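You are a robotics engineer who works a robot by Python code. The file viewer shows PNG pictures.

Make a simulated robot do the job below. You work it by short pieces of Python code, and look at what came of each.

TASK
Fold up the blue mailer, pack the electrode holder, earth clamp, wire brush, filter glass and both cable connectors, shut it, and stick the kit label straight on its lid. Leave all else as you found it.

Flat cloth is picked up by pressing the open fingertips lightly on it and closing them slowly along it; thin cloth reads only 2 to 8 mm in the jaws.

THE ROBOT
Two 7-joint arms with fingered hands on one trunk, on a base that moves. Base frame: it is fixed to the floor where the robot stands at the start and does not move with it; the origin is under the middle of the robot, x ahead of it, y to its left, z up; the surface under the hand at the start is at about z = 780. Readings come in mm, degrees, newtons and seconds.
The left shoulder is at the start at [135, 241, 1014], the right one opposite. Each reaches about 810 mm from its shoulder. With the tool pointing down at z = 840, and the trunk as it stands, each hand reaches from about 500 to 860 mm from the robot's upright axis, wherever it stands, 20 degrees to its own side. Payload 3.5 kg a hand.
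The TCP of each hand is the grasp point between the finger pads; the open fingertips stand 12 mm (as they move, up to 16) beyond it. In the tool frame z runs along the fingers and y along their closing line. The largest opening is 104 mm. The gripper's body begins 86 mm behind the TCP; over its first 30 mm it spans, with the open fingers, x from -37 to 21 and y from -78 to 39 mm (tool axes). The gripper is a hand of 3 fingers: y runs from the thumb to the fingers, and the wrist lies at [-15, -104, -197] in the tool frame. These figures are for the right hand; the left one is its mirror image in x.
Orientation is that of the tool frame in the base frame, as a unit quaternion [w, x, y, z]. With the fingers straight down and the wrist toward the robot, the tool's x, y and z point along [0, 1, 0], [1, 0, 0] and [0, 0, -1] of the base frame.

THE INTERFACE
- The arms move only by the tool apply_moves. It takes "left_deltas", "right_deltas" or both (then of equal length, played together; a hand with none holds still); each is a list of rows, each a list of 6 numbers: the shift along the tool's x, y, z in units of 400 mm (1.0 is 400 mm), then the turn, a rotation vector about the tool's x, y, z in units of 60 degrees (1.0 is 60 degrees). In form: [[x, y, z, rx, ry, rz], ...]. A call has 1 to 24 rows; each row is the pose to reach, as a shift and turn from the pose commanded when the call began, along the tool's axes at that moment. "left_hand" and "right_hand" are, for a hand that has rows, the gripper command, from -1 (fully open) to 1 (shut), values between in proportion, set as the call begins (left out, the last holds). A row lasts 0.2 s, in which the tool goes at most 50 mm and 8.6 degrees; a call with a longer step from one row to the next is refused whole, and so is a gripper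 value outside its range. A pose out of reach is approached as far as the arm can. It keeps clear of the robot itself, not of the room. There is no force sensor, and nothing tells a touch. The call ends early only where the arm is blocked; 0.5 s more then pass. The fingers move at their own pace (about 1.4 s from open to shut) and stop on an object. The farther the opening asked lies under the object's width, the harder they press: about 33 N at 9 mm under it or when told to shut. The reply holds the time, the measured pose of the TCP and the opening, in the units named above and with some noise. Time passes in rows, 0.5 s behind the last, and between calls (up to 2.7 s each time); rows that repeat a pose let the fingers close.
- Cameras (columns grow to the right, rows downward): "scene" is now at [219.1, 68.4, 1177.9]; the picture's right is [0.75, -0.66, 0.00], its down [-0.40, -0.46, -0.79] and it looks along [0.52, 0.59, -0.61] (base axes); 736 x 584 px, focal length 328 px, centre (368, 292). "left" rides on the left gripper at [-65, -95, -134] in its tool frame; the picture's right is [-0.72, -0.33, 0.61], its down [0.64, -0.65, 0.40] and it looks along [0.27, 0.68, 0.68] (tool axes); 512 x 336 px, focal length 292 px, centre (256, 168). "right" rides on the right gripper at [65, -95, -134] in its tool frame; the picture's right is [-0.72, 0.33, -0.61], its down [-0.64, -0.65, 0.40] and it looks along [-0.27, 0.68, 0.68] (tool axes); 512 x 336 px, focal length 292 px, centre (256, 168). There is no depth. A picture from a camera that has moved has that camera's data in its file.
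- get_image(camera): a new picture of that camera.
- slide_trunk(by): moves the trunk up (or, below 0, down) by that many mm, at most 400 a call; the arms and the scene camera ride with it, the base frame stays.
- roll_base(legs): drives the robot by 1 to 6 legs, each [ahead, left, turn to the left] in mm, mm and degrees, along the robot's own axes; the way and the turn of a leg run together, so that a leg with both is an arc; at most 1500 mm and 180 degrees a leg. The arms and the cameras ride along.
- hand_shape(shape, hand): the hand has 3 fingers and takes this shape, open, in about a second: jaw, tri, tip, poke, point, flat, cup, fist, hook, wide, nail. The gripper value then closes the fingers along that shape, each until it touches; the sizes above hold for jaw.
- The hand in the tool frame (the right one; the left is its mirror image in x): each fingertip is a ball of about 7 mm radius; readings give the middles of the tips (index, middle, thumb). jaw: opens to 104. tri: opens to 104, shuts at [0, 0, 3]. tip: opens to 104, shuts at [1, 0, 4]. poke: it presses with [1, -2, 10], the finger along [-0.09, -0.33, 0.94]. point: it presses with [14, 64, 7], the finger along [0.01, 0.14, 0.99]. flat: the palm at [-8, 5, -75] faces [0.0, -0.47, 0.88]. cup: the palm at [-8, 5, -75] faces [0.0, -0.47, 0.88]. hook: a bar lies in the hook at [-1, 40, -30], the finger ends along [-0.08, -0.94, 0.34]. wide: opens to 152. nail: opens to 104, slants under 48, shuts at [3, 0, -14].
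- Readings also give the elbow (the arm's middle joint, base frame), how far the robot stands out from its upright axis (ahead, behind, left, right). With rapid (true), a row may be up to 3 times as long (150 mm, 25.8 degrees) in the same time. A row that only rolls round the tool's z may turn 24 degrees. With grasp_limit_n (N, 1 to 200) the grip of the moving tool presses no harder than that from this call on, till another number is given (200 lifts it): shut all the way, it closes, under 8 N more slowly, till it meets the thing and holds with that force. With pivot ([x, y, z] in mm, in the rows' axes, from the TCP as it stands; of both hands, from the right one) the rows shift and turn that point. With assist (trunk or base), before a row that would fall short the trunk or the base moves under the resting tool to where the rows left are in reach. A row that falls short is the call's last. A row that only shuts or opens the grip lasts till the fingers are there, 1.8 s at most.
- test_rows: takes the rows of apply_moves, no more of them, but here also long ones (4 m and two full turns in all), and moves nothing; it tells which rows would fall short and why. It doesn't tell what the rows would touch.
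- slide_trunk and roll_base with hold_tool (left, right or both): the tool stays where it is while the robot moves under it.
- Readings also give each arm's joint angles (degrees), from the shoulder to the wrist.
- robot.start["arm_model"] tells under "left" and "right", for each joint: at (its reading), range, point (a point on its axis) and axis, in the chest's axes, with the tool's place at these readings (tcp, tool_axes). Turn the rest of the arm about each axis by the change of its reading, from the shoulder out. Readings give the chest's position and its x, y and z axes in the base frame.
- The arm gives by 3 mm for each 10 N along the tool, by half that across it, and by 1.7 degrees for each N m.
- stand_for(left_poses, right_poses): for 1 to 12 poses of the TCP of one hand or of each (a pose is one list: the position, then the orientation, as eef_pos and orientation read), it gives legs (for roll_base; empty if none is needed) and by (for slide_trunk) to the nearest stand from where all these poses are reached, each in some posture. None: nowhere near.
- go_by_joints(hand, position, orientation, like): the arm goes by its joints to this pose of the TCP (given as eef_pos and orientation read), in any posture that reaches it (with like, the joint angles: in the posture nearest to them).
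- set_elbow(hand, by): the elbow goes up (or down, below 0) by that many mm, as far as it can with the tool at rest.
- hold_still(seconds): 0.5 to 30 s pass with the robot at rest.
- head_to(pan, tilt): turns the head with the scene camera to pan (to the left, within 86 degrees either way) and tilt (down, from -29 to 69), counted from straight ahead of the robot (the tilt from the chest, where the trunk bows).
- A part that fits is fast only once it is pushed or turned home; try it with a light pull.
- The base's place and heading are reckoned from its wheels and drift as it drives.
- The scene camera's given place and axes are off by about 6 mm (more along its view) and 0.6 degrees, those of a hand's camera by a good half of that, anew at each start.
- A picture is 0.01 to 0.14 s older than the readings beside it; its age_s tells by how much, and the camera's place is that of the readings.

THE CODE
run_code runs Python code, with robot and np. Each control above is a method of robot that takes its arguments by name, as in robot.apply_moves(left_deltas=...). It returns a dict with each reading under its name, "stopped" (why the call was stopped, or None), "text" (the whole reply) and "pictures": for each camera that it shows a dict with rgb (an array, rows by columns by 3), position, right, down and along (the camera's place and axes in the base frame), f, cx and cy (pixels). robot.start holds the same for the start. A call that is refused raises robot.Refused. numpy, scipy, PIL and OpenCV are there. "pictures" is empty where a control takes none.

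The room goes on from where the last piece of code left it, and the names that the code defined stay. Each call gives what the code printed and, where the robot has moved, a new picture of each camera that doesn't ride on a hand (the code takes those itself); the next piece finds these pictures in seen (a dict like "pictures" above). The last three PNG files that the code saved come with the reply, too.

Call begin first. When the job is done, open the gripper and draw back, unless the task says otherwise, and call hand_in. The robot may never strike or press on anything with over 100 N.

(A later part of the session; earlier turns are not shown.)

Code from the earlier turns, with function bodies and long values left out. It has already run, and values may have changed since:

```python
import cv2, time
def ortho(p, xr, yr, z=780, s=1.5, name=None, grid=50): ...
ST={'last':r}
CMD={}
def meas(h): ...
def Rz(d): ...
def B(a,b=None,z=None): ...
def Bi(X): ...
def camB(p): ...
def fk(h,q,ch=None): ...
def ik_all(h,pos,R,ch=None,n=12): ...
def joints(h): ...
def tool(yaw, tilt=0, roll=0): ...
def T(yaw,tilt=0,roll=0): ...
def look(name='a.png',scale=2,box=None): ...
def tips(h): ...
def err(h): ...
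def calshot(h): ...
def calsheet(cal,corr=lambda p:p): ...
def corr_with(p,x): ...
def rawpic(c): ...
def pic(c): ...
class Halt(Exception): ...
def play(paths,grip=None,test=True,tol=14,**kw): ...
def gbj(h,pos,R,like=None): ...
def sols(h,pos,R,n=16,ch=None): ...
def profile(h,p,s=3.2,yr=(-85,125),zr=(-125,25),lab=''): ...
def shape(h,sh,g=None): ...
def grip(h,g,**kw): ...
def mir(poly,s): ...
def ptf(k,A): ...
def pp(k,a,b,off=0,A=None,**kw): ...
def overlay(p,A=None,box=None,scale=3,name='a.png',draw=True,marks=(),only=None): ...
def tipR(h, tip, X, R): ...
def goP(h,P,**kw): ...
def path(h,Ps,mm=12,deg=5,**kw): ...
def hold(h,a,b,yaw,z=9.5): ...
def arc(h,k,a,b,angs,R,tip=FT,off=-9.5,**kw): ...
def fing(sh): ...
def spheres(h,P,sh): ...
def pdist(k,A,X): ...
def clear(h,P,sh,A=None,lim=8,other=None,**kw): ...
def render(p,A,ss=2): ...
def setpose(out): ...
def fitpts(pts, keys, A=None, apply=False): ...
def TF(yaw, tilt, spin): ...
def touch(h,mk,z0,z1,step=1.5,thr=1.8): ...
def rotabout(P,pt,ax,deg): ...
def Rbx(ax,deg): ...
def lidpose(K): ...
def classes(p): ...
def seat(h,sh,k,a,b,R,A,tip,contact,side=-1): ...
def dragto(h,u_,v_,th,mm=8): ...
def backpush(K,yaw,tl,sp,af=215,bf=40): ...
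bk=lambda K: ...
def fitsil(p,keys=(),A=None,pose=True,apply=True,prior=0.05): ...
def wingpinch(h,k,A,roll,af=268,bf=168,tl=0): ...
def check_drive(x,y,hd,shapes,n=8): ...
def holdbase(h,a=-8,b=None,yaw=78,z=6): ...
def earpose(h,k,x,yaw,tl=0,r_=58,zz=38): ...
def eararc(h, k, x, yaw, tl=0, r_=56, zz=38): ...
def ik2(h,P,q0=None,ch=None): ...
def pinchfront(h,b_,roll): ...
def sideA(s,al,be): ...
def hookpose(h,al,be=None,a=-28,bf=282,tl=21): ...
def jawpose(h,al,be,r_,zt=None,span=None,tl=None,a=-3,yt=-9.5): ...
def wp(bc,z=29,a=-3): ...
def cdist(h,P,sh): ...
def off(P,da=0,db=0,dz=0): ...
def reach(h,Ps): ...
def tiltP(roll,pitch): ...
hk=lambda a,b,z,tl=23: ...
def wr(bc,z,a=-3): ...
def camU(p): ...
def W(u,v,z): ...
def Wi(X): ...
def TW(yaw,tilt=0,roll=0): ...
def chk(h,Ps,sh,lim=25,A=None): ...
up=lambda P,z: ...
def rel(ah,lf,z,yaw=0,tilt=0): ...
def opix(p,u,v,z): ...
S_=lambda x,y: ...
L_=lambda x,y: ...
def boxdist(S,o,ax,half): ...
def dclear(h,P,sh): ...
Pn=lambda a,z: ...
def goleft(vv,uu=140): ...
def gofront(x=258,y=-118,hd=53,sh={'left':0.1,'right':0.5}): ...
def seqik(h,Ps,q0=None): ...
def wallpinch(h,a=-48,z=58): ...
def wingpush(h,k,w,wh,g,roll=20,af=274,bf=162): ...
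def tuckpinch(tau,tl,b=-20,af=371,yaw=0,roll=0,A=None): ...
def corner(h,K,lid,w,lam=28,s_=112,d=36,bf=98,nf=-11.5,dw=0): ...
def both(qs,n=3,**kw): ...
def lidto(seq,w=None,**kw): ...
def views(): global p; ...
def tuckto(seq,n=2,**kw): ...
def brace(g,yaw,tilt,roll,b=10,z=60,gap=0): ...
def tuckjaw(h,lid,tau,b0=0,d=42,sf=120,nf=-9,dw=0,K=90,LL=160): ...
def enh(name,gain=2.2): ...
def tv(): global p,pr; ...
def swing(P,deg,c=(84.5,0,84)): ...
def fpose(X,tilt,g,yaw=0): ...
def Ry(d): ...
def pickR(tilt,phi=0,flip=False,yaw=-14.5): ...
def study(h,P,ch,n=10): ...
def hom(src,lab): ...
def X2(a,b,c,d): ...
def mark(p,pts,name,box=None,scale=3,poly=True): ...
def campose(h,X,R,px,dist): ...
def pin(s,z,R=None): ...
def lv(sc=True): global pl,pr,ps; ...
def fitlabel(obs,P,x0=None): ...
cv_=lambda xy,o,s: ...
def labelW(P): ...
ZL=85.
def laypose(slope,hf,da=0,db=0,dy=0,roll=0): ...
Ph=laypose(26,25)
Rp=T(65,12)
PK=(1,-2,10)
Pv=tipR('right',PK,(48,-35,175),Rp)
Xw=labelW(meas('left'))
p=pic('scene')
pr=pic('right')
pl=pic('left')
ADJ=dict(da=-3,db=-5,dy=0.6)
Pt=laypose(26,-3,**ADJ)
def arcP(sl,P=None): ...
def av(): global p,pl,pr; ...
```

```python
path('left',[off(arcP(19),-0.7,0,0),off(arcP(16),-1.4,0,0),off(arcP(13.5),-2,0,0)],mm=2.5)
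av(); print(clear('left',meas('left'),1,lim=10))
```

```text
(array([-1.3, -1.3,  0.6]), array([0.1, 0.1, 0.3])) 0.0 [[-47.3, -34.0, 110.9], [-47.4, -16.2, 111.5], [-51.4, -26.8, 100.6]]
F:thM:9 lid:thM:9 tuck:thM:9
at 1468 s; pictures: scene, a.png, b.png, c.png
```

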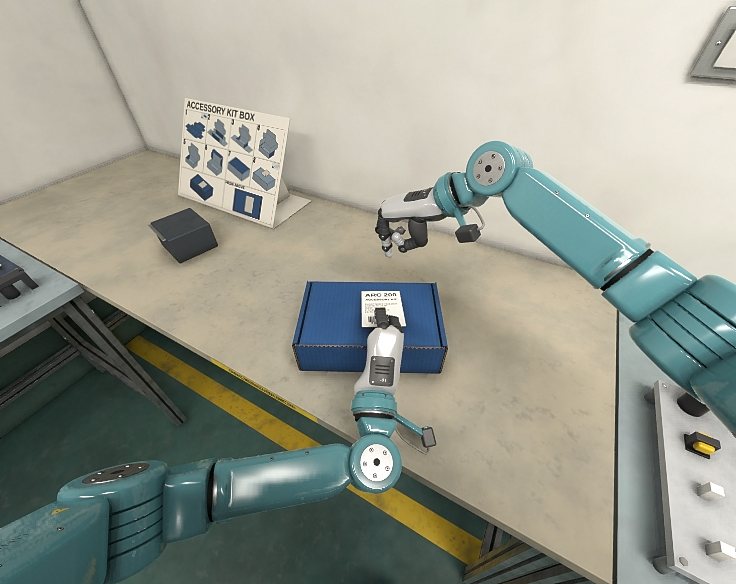

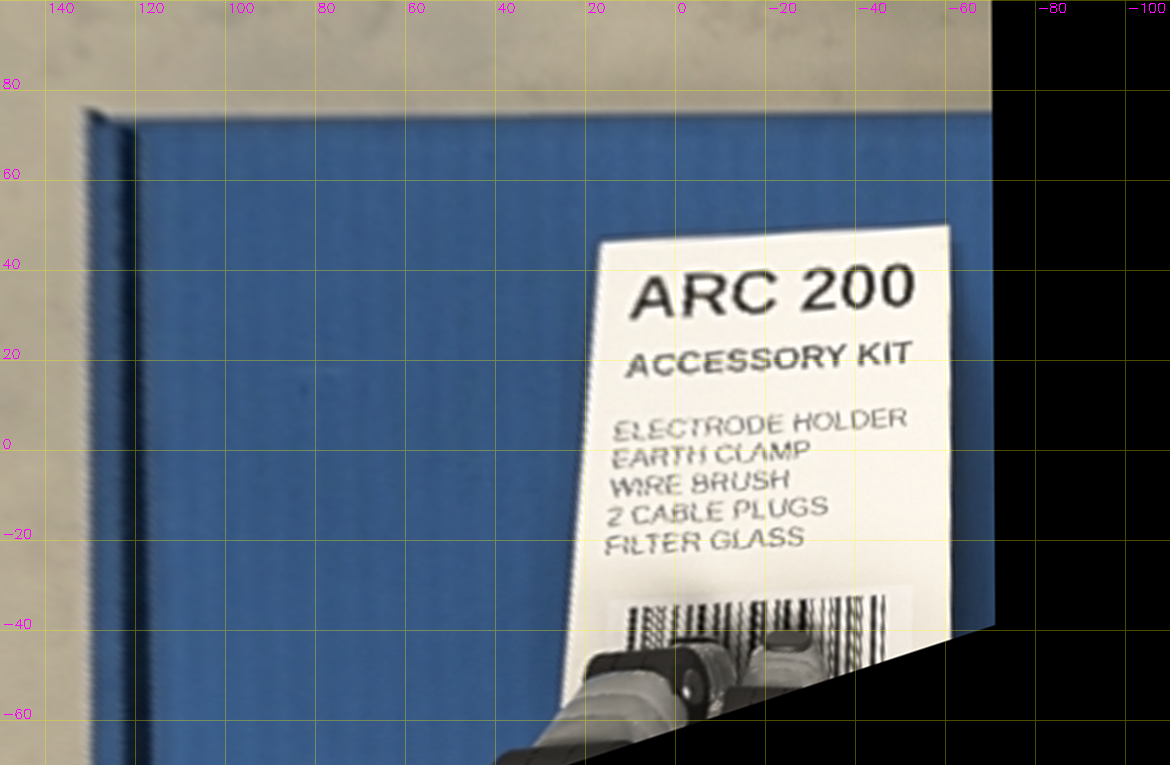

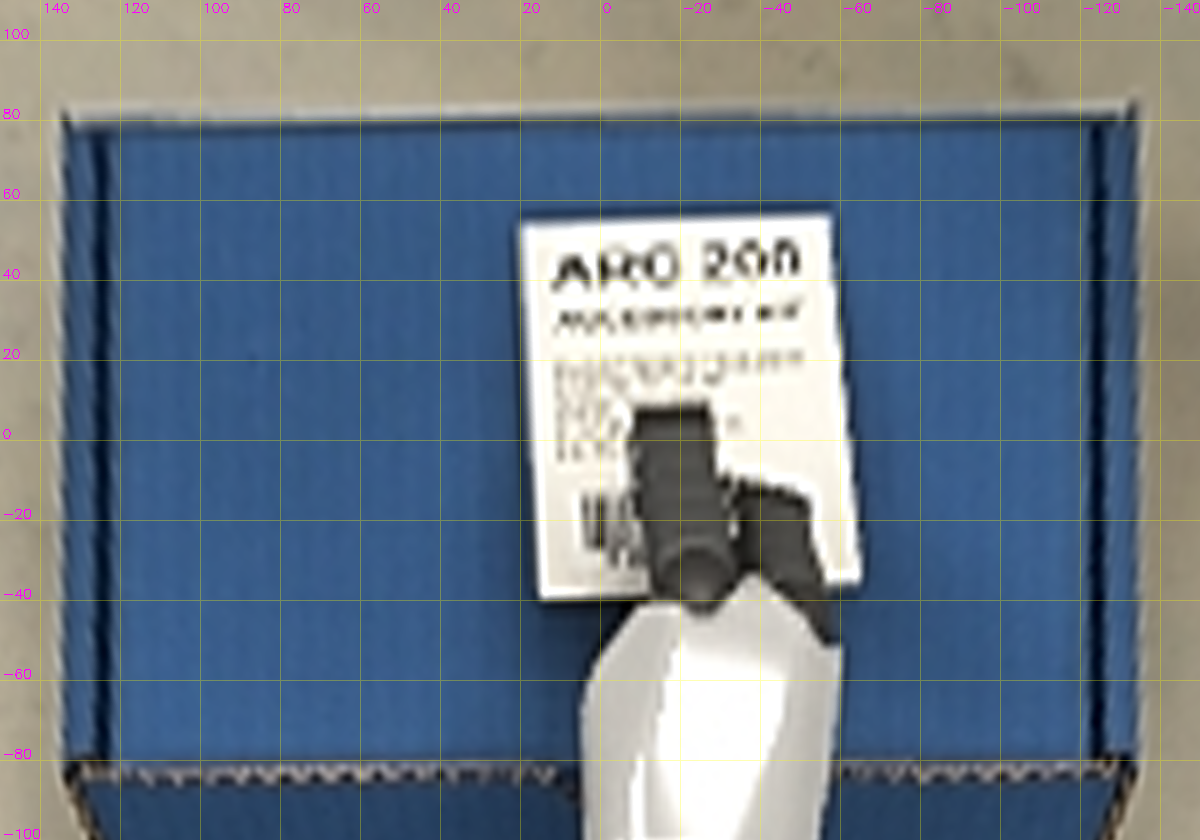

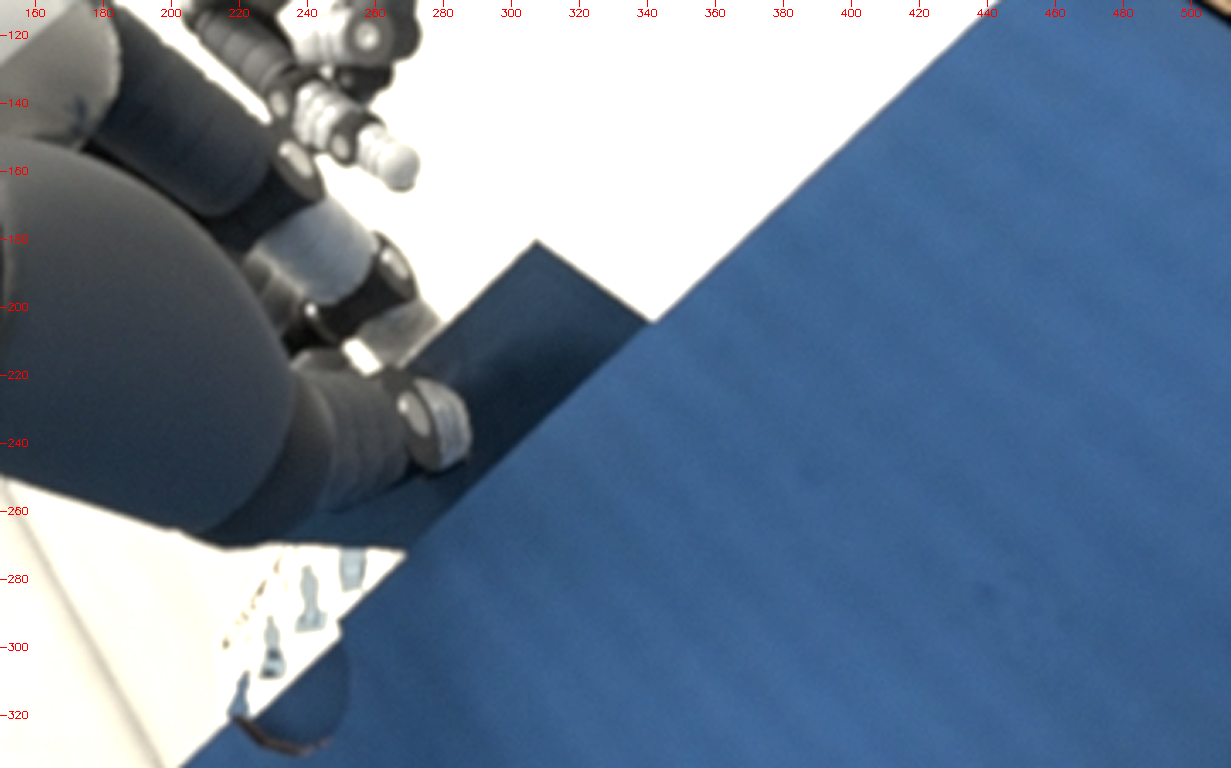

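```python
def yawP(P,deg,c):
    Rr=Rz(deg); C=B(*c); return (C+Rr@(P[0]-C),Rr@P[1])
path('left',[off(yawP(CMD['left'],-2.0,(0,-21,90)),0.8,0.3,-1.5)],mm=1.5,deg=0.7)
path('right',[tipR('right',PK,(46,-22,130),Rp),tipR('right',PK,(45,-22,98),Rp)],mm=15)
av(); print(np.round(tips('right'),1),err('right'))
```

```text
(array([-0.1, -0.1, -1. ]), array([0.1, 0. , 0. ])) 0.0 [[-45.7, -30.9, 107.8], [-44.4, -13.2, 108.8], [-49.5, -23.5, 97.5]]
[[ 45.1 -18.5 105.6]
 [ 49.2 -37.  152.6]
 [ 36.2 -28.5 146.7]] (array([ 0.9,  1.5, -0.5]), array([-0.1,  0.2, -0.2]))
at 1471 s; pictures: scene, a.png, b.png, c.png
```

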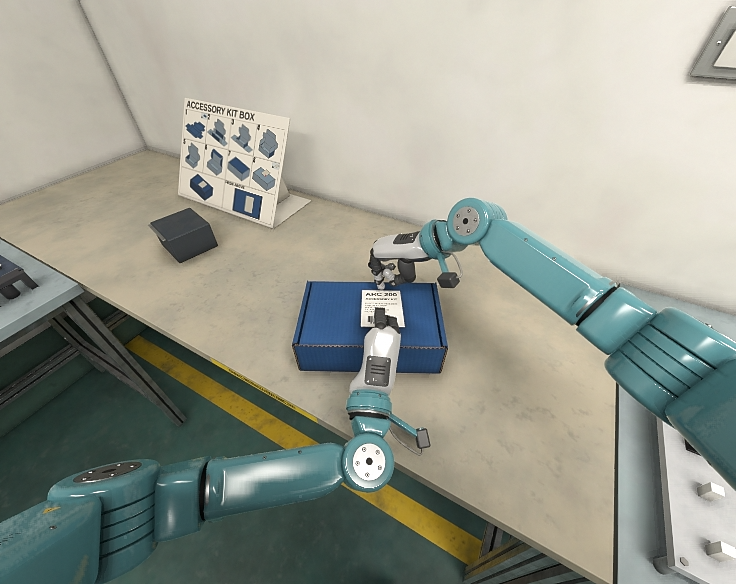

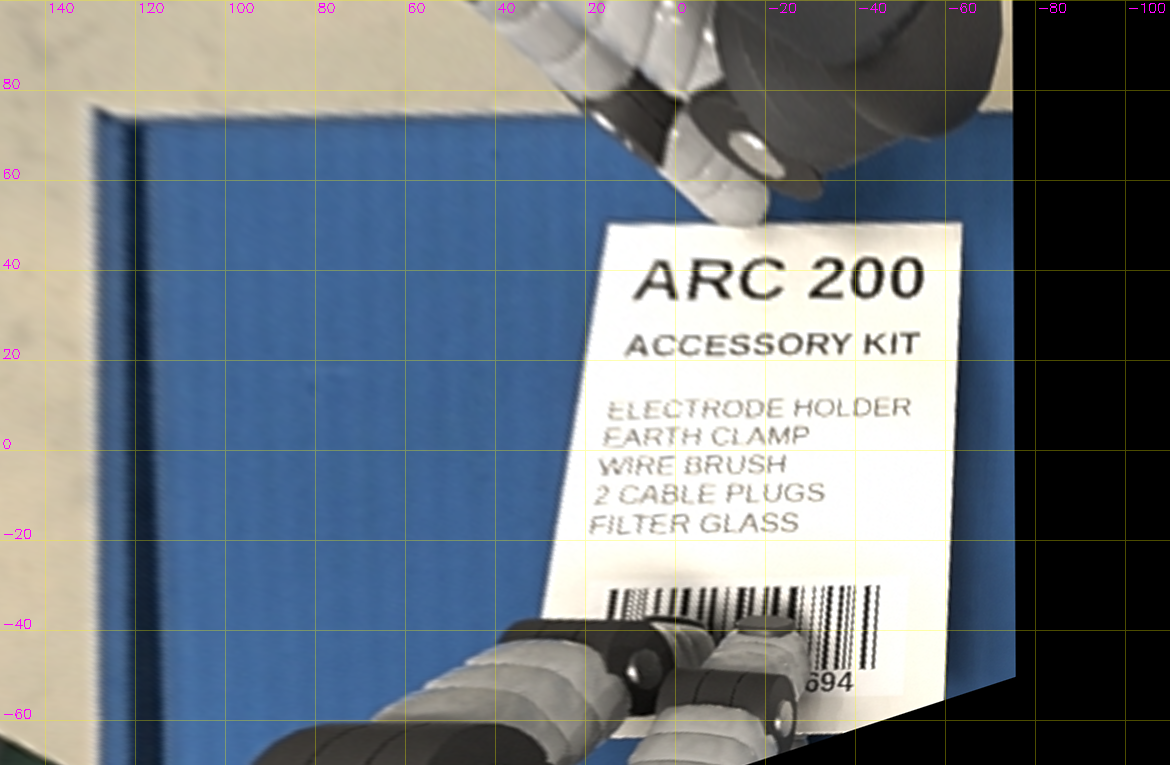

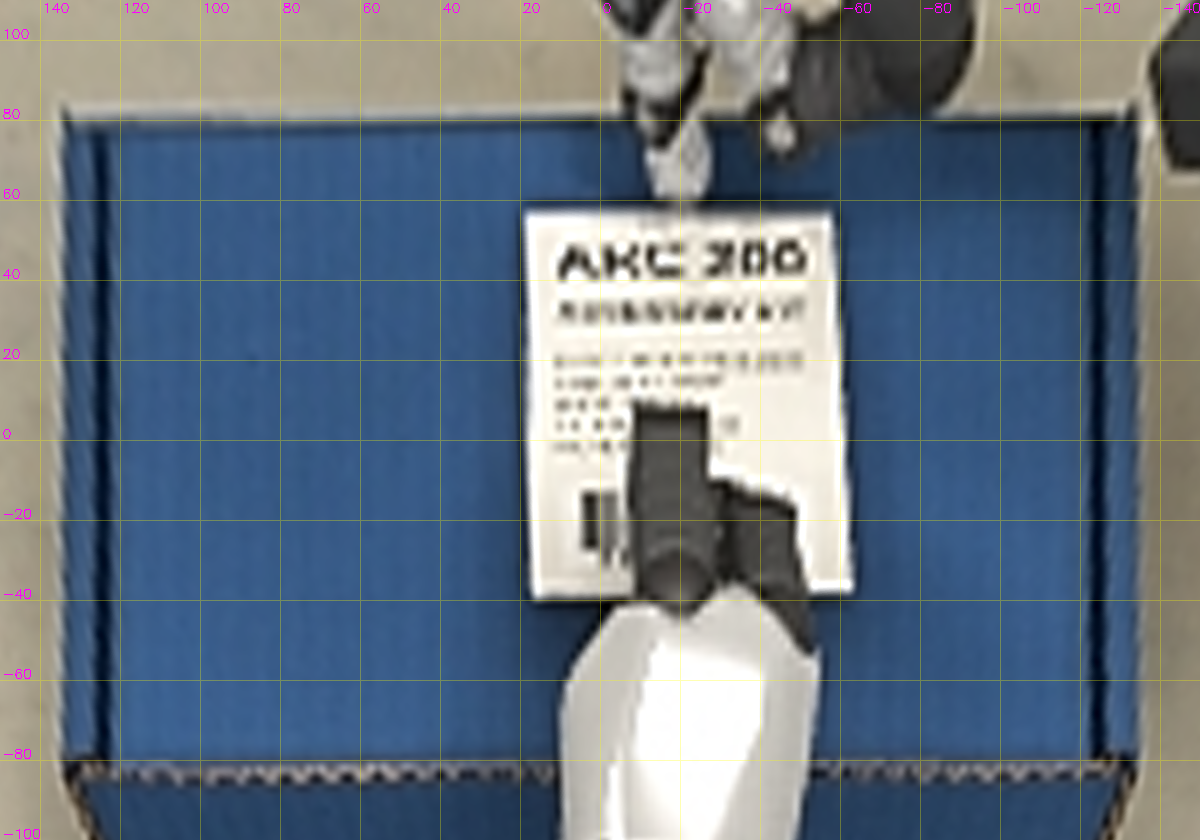

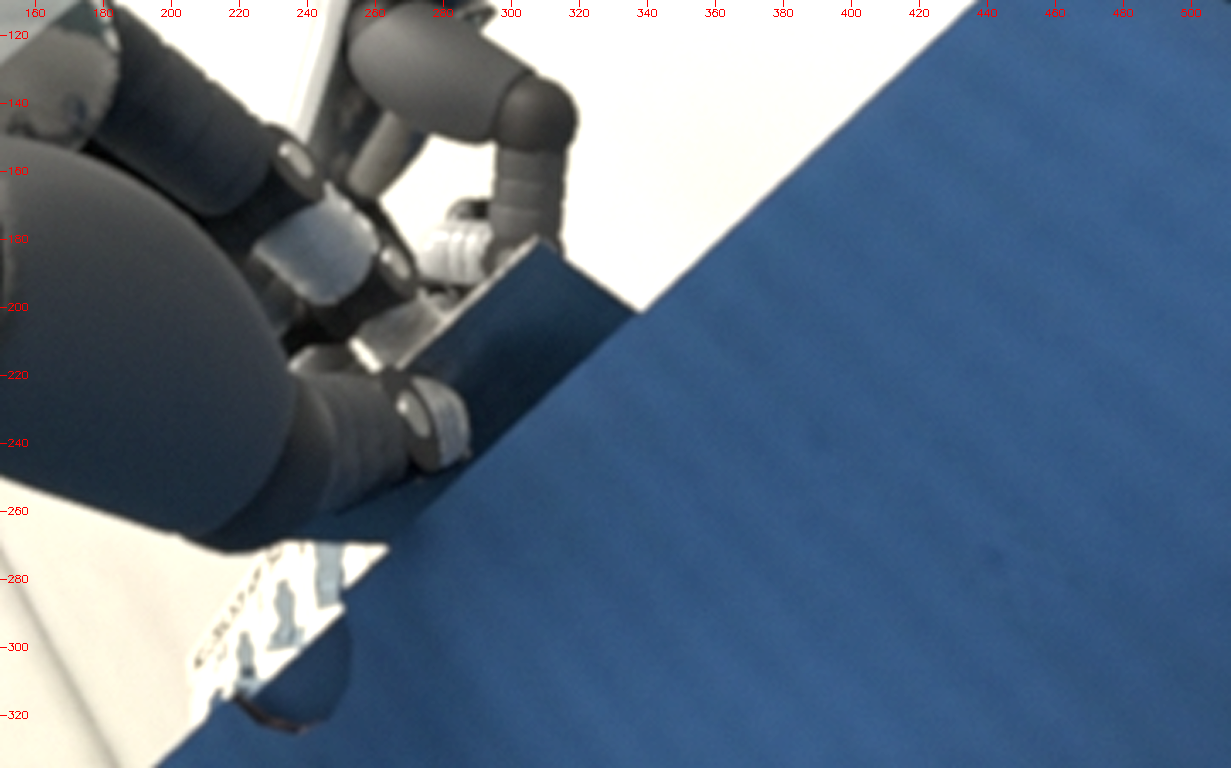

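```python
path('right',[tipR('right',PK,(49,-23.5,92),Rp)],mm=3)
path('right',[tipR('right',PK,(49,-23.5,84.7),Rp)],mm=1.5)
av(); print(np.round(tips('right'),1),err('right'))
overlay(pr,box=(100,130,330,330),scale=5,name='c.png',draw=False)
```

```text
(array([-0.2, -0.1, -1. ]), array([0.1, 0.1, 0.2])) 0.0 [[-45.8, -30.9, 107.8], [-44.6, -13.2, 108.8], [-49.6, -23.5, 97.5]]
[[ 48.  -22.   92.5]
 [ 52.2 -40.5 139.5]
 [ 39.1 -32.  133.6]] (array([-0.2, -0.5, -0.3]), array([-0.1,  0.2, -0.2]))
at 1473 s; pictures: scene, a.png, b.png, c.png
```

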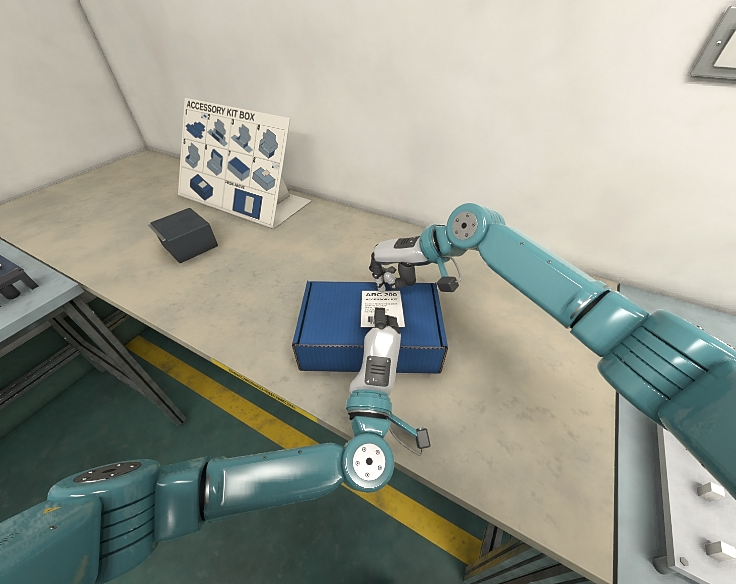

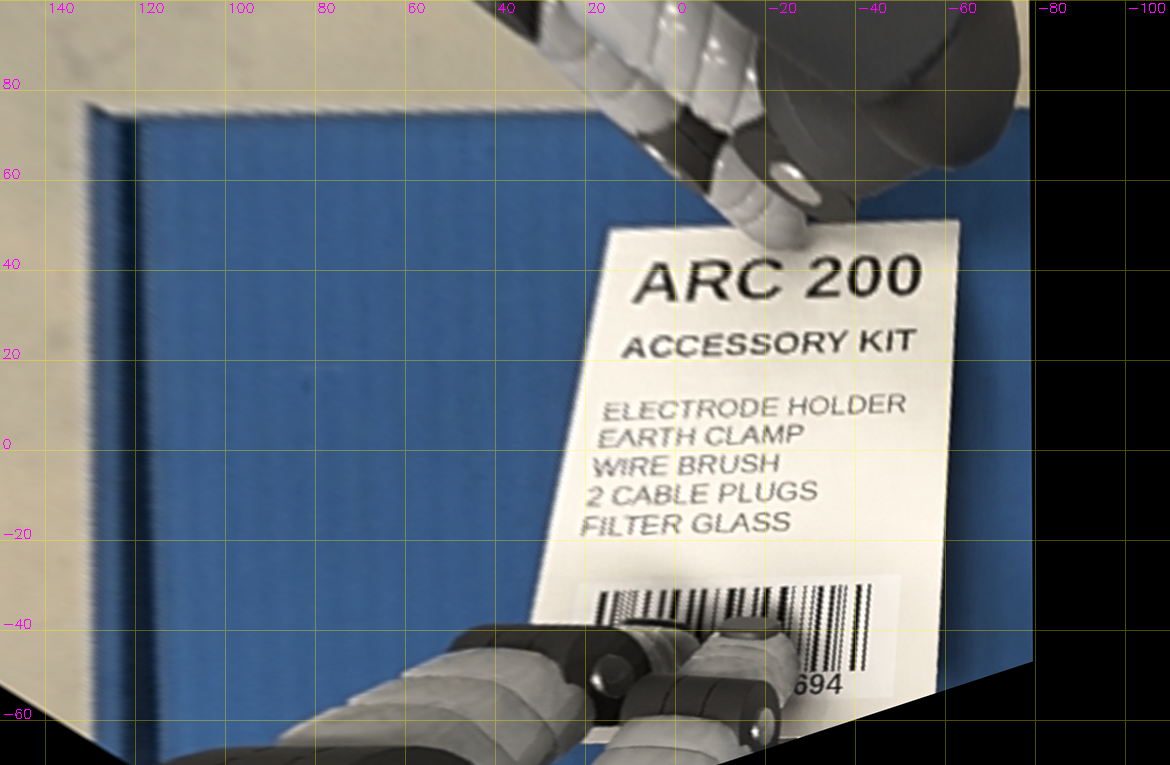

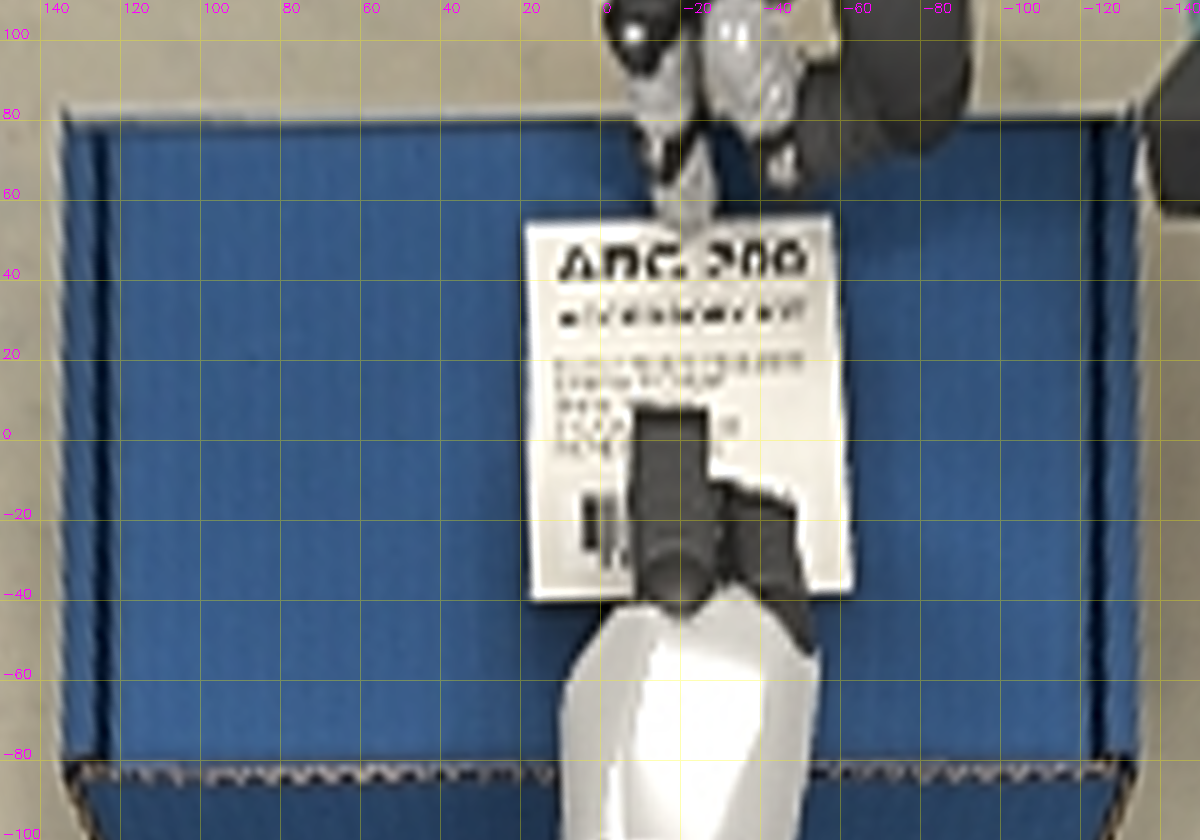

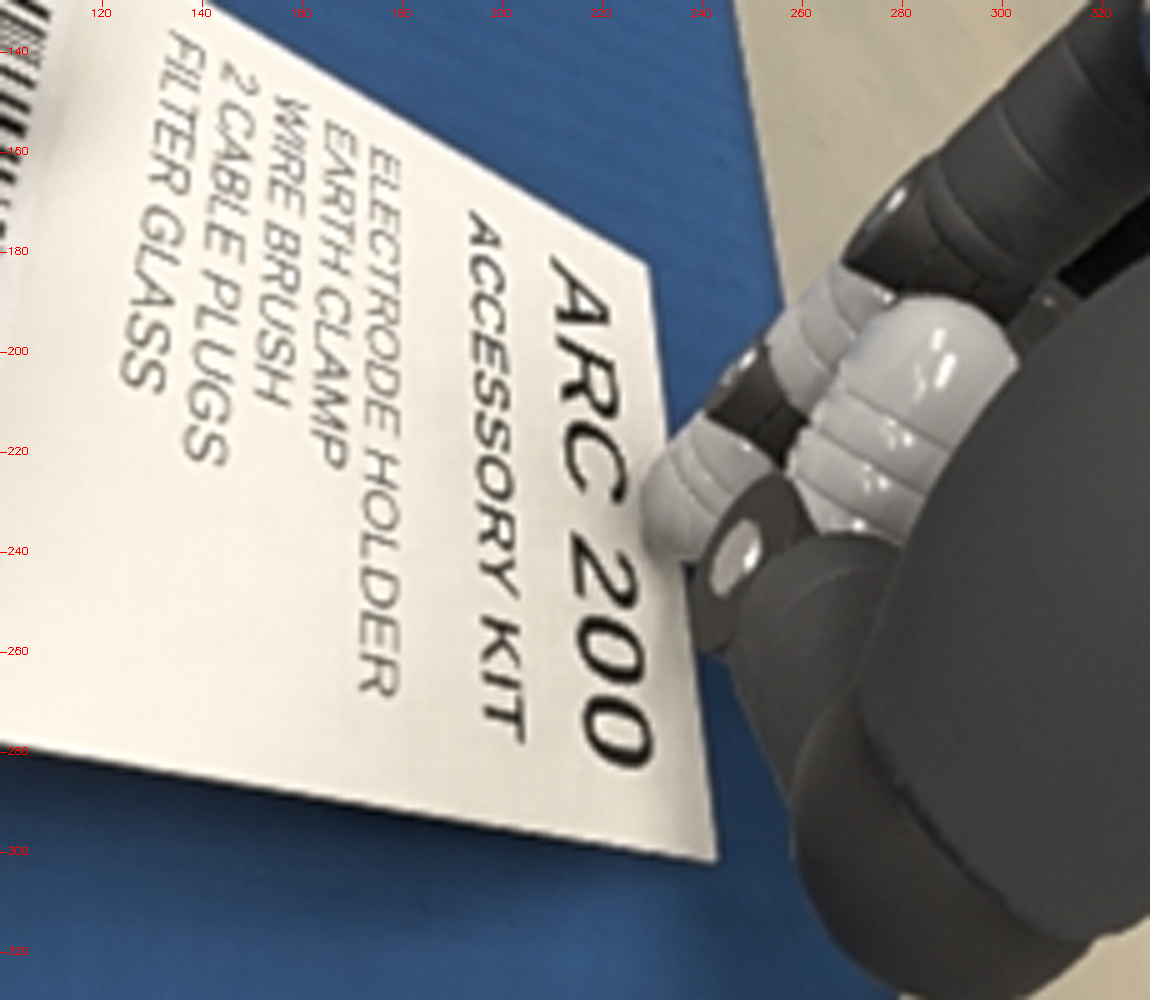

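```python
path('right',[tipR('right',PK,(49,-23.5,83.7),Rp)],mm=1.5)
path('left',[off(CMD['left'],0.3,1.0,3)],mm=1.5)
grip('left',0.86)
print(np.round(tips('left'),1).tolist(),ST['last']['left_gripper_width'])
path('left',[off(CMD['left'],-7,0,0)],mm=2)
av(); print(np.round(tips('right'),1),err('right'))
```

```text
[[-44.2, -29.0, 115.2], [-43.8, -12.8, 116.2], [-52.5, -20.9, 97.2]] 5.0
(array([ 0.3, -0.1,  0.2]), array([0.1, 0.1, 0.2])) 7.9 [[-48.9, -30.2, 116.9], [-48.4, -13.9, 120.1], [-58.2, -21.6, 98.1]]
[[ 48.2 -25.9  91.4]
 [ 53.4 -40.7 139. ]
 [ 40.4 -32.2 133.1]] (array([ 1.1, -0.7,  0.2]), array([-0.1,  0.2, -0.2]))
at 1478 s; pictures: scene, a.png, b.png, c.png
```

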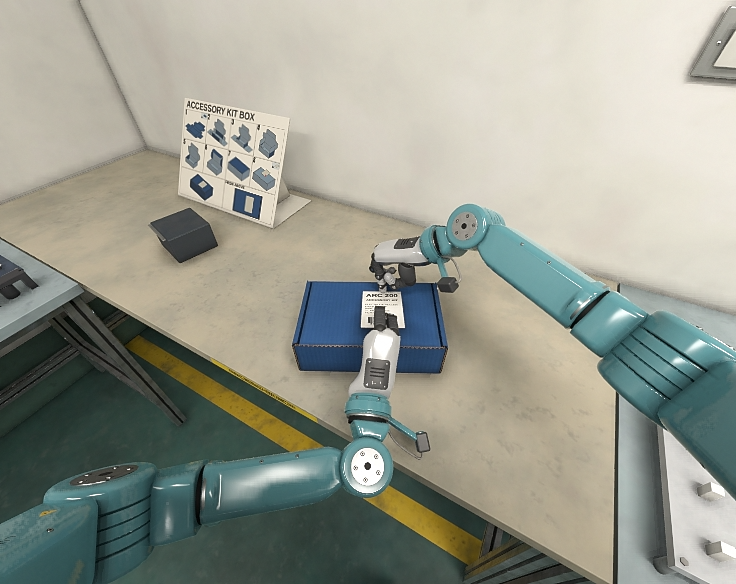

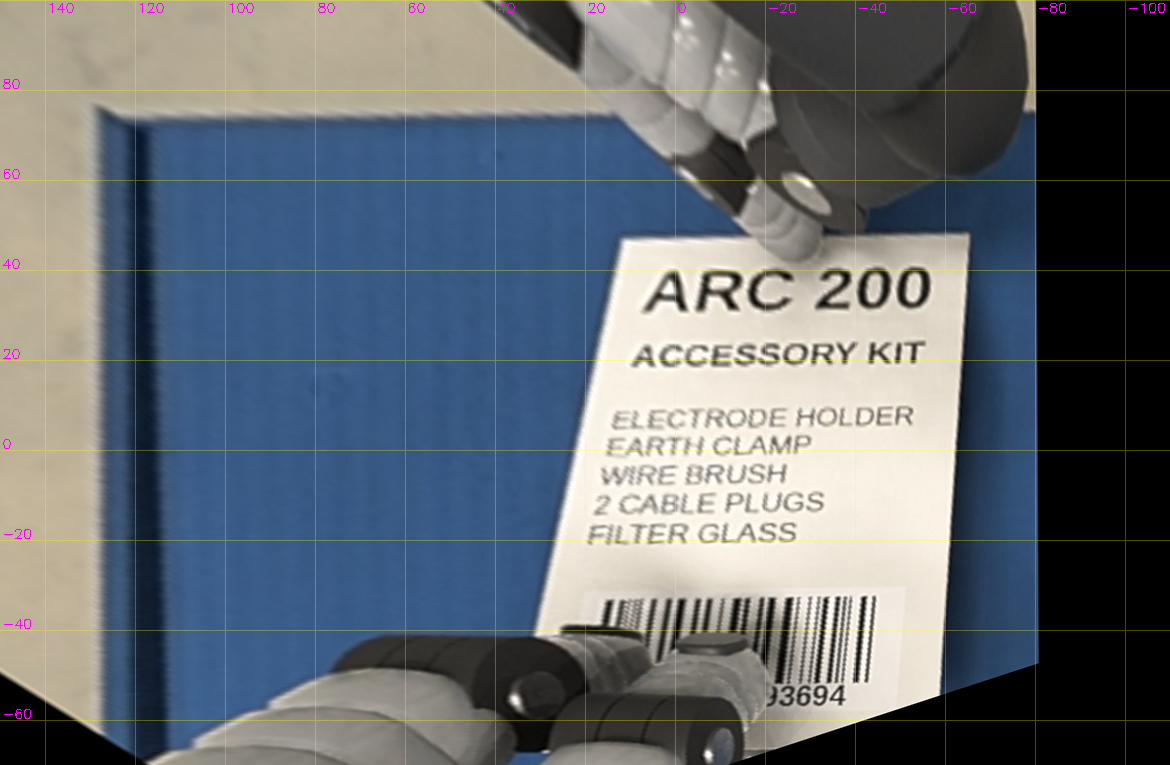

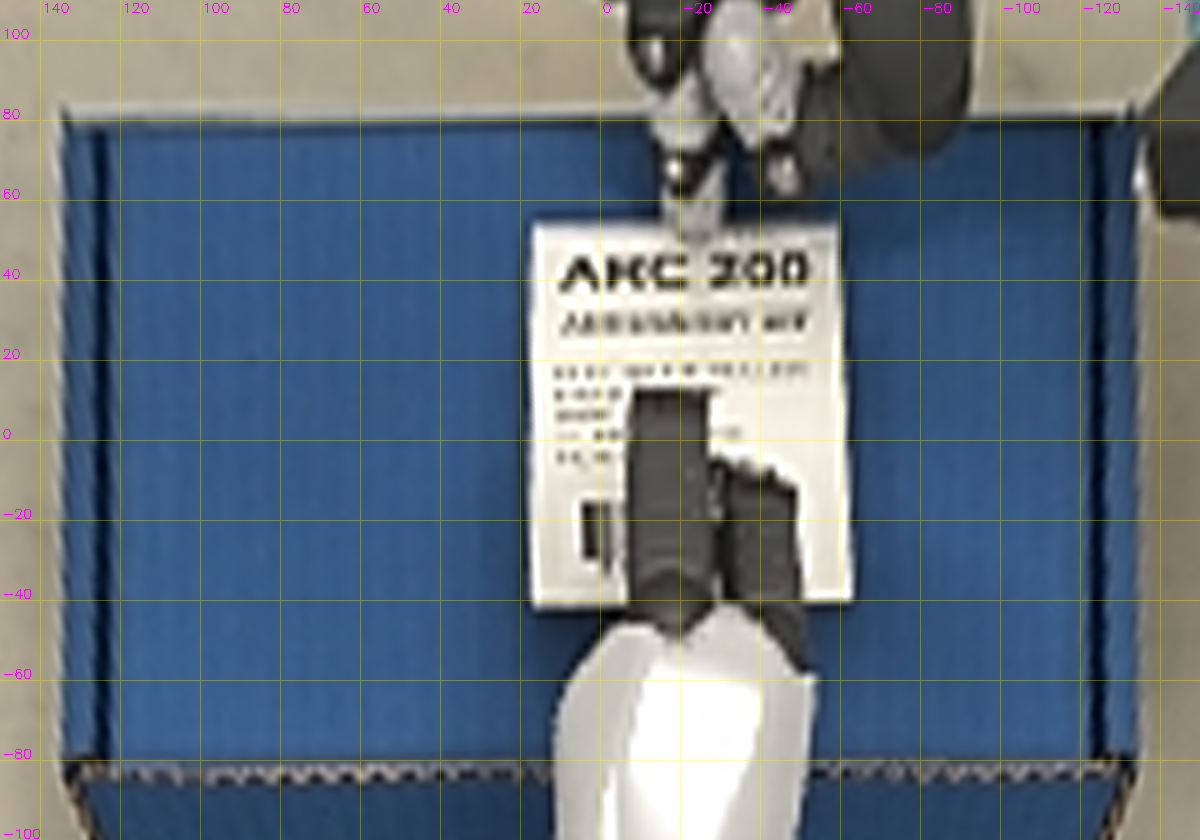

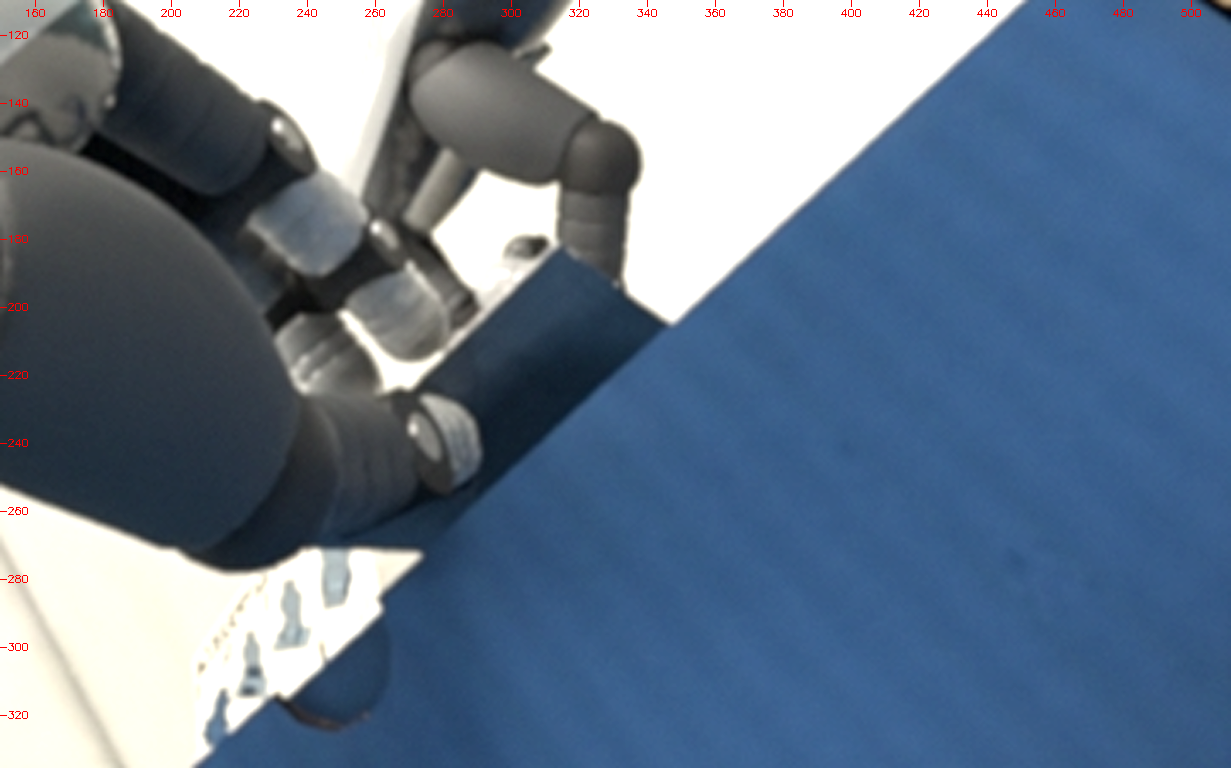

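```python
path('left',[off(CMD['left'],-5,0,-2),off(CMD['left'],-14,0,-2)],mm=1.5)
av(); print(np.round(tips('right'),1),err('right'))
overlay(pr,scale=2.2,name='c.png',draw=False)
```

```text
(array([-1.7, -0.1, -0.1]), array([0.1, 0.1, 0.2])) 7.9 [[-64.9, -30.2, 114.6], [-64.3, -13.9, 117.8], [-74.1, -21.6, 95.8]]
[[ 49.6 -22.8  90.8]
 [ 53.6 -40.7 139. ]
 [ 40.5 -32.2 133.1]] (array([ 1.2, -0.7,  0.2]), array([-0.1,  0.2, -0.2]))
at 1480 s; pictures: scene, a.png, b.png, c.png
```

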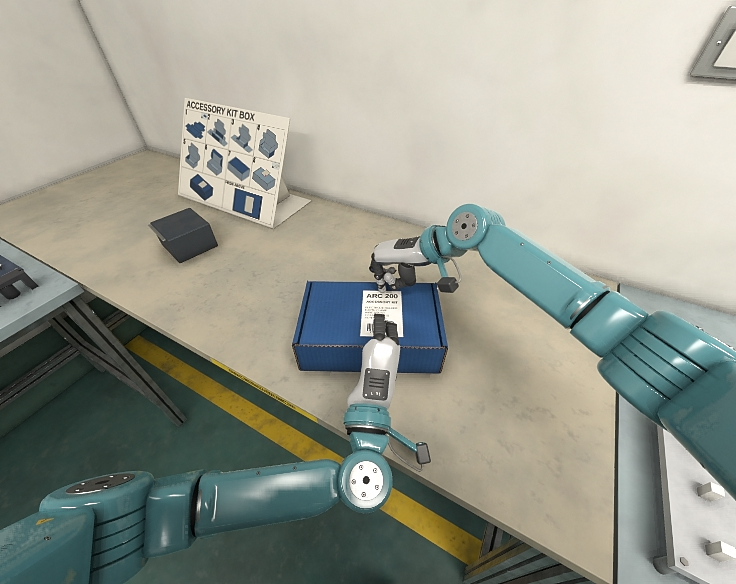

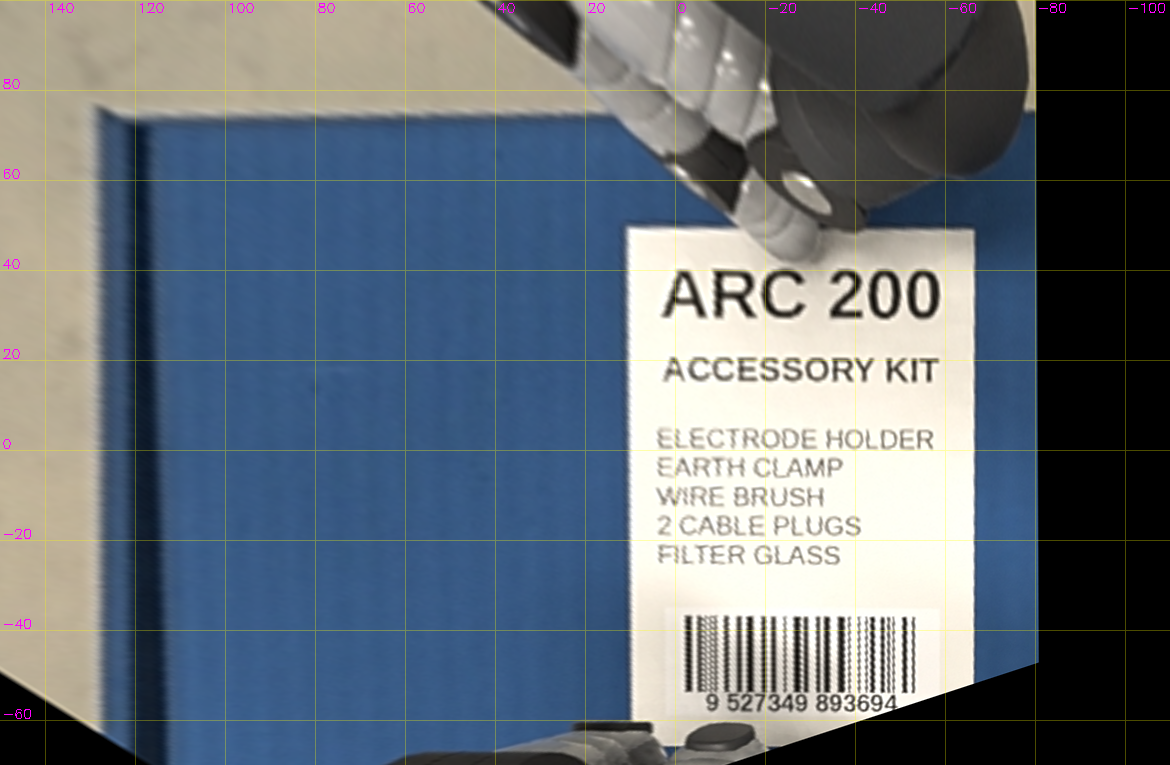

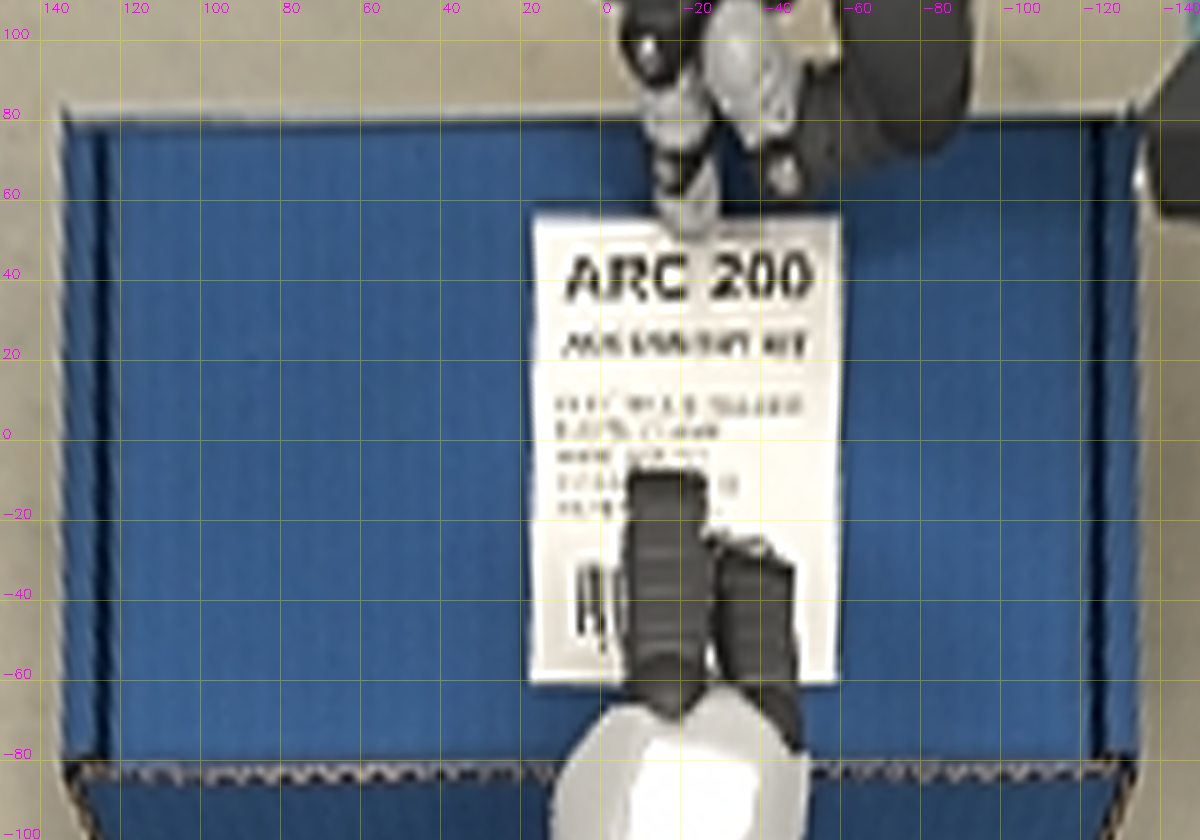

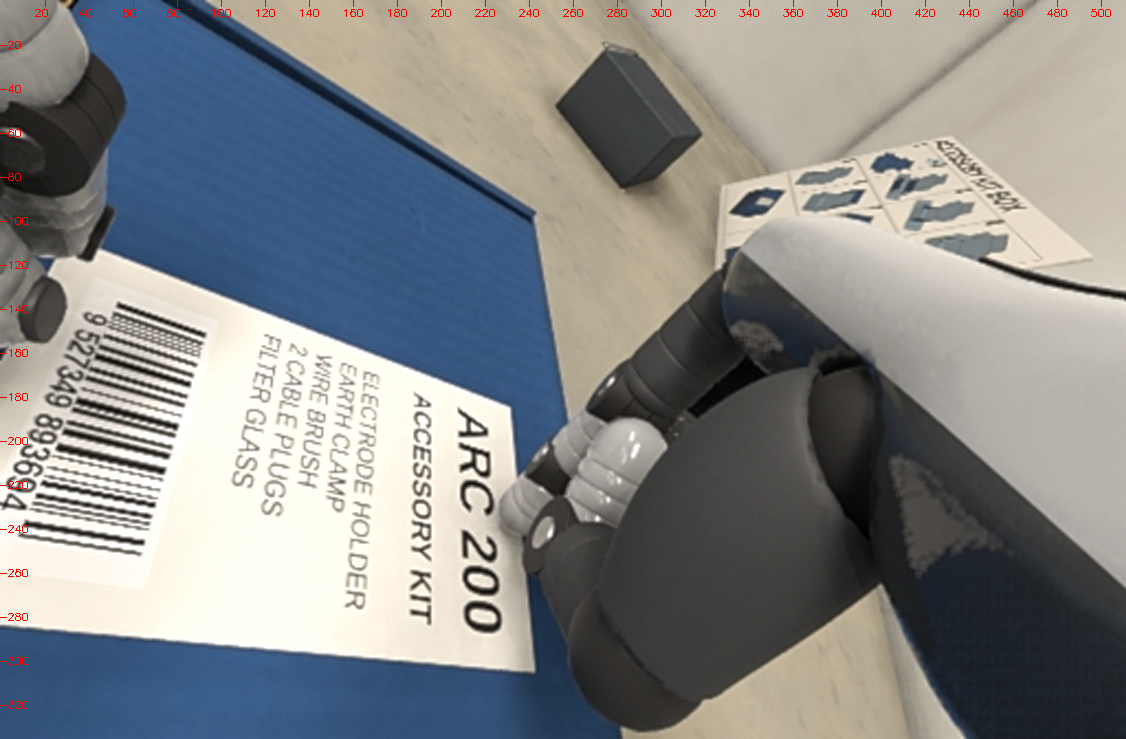

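```python
path('left',[off(CMD['left'],-25,0,12),off(CMD['left'],-35,30,60),(B(-70,200,210),T(-30,50))],mm=15,deg=6,grip={'left':0.6})
path('right',[tipR('right',PK,(49,-23.5,100),Rp)],mm=4)
path('right',[tipR('right',PK,(75,-50,190),Rp)],mm=20)
def rect(im,mask,s,xr,yr):
    n,lab,st,_=cv2.connectedComponentsWithStats(mask.astype(np.uint8)); m=(lab==1+np.argmax(st[1:,4])).astype(np.uint8)
    c=max(cv2.findContours(m,cv2.RETR_EXTERNAL,cv2.CHAIN_APPROX_NONE)[0],key=len)[:,0].astype(float)
    return np.c_[xr[1]-c[:,1]/s,yr[1]-c[:,0]/s]
def edges(C,ac,bc,ha,hb,tol=5):
    out={}
    for nm,ax,val,rng in (('far',0,ac+ha,hb),('near',0,ac-ha,hb),('left',1,bc+hb,ha),('right',1,bc-hb,ha)):
        o=1-ax; cen=(ac,bc)[o]; k=(np.abs(C[:,ax]-val)<tol)&(np.abs(C[:,o]-cen)<rng*0.85)
        if k.sum()<40: continue
        f=np.polyfit(C[k,o]-cen,C[k,ax],1); out[nm]=(round(float(f[1]),1),round(float(np.degrees(np.arctan(f[0]))*(-1 if ax==0 else 1)),2))
    return out
def measure(p,z=84):
    xr,yr=(-110,110),(-160,160); im=ortho(camB(p),xr,yr,z=z,s=4,grid=0).astype(float)
    blue=(im[...,2]>im[...,0]+12); white=(im[...,0]>150)
    inside=np.zeros_like(white); inside[(110-72)*4:(110+72)*4,(160-40)*4:(160+85)*4]=True
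    print('label',edges(rect(im,white&inside,4,xr,yr),-2,-21,57,38)); print('box  ',edges(rect(im,blue,4,xr,yr),-2,0,82,133))
p=pic('scene'); pr=pic('right'); measure(p)
ortho(camB(p),(-110,110),(-150,150),z=84,s=4,name='a.png',grid=20); ortho(camB(pr),(-100,100),(-110,150),z=84,s=4.5,name='b.png',grid=20)
```

```text
label {'far': (55.5, 0.64), 'near': (-61.0, 0.49), 'left': (16.9, -0.6), 'right': (-59.7, -0.76)}
box   {'far': (80.8, 0.41), 'near': (-82.6, -0.12), 'left': (134.3, -0.12), 'right': (-134.4, 0.25)}
at 1487 s; pictures: scene, a.png, b.png
```

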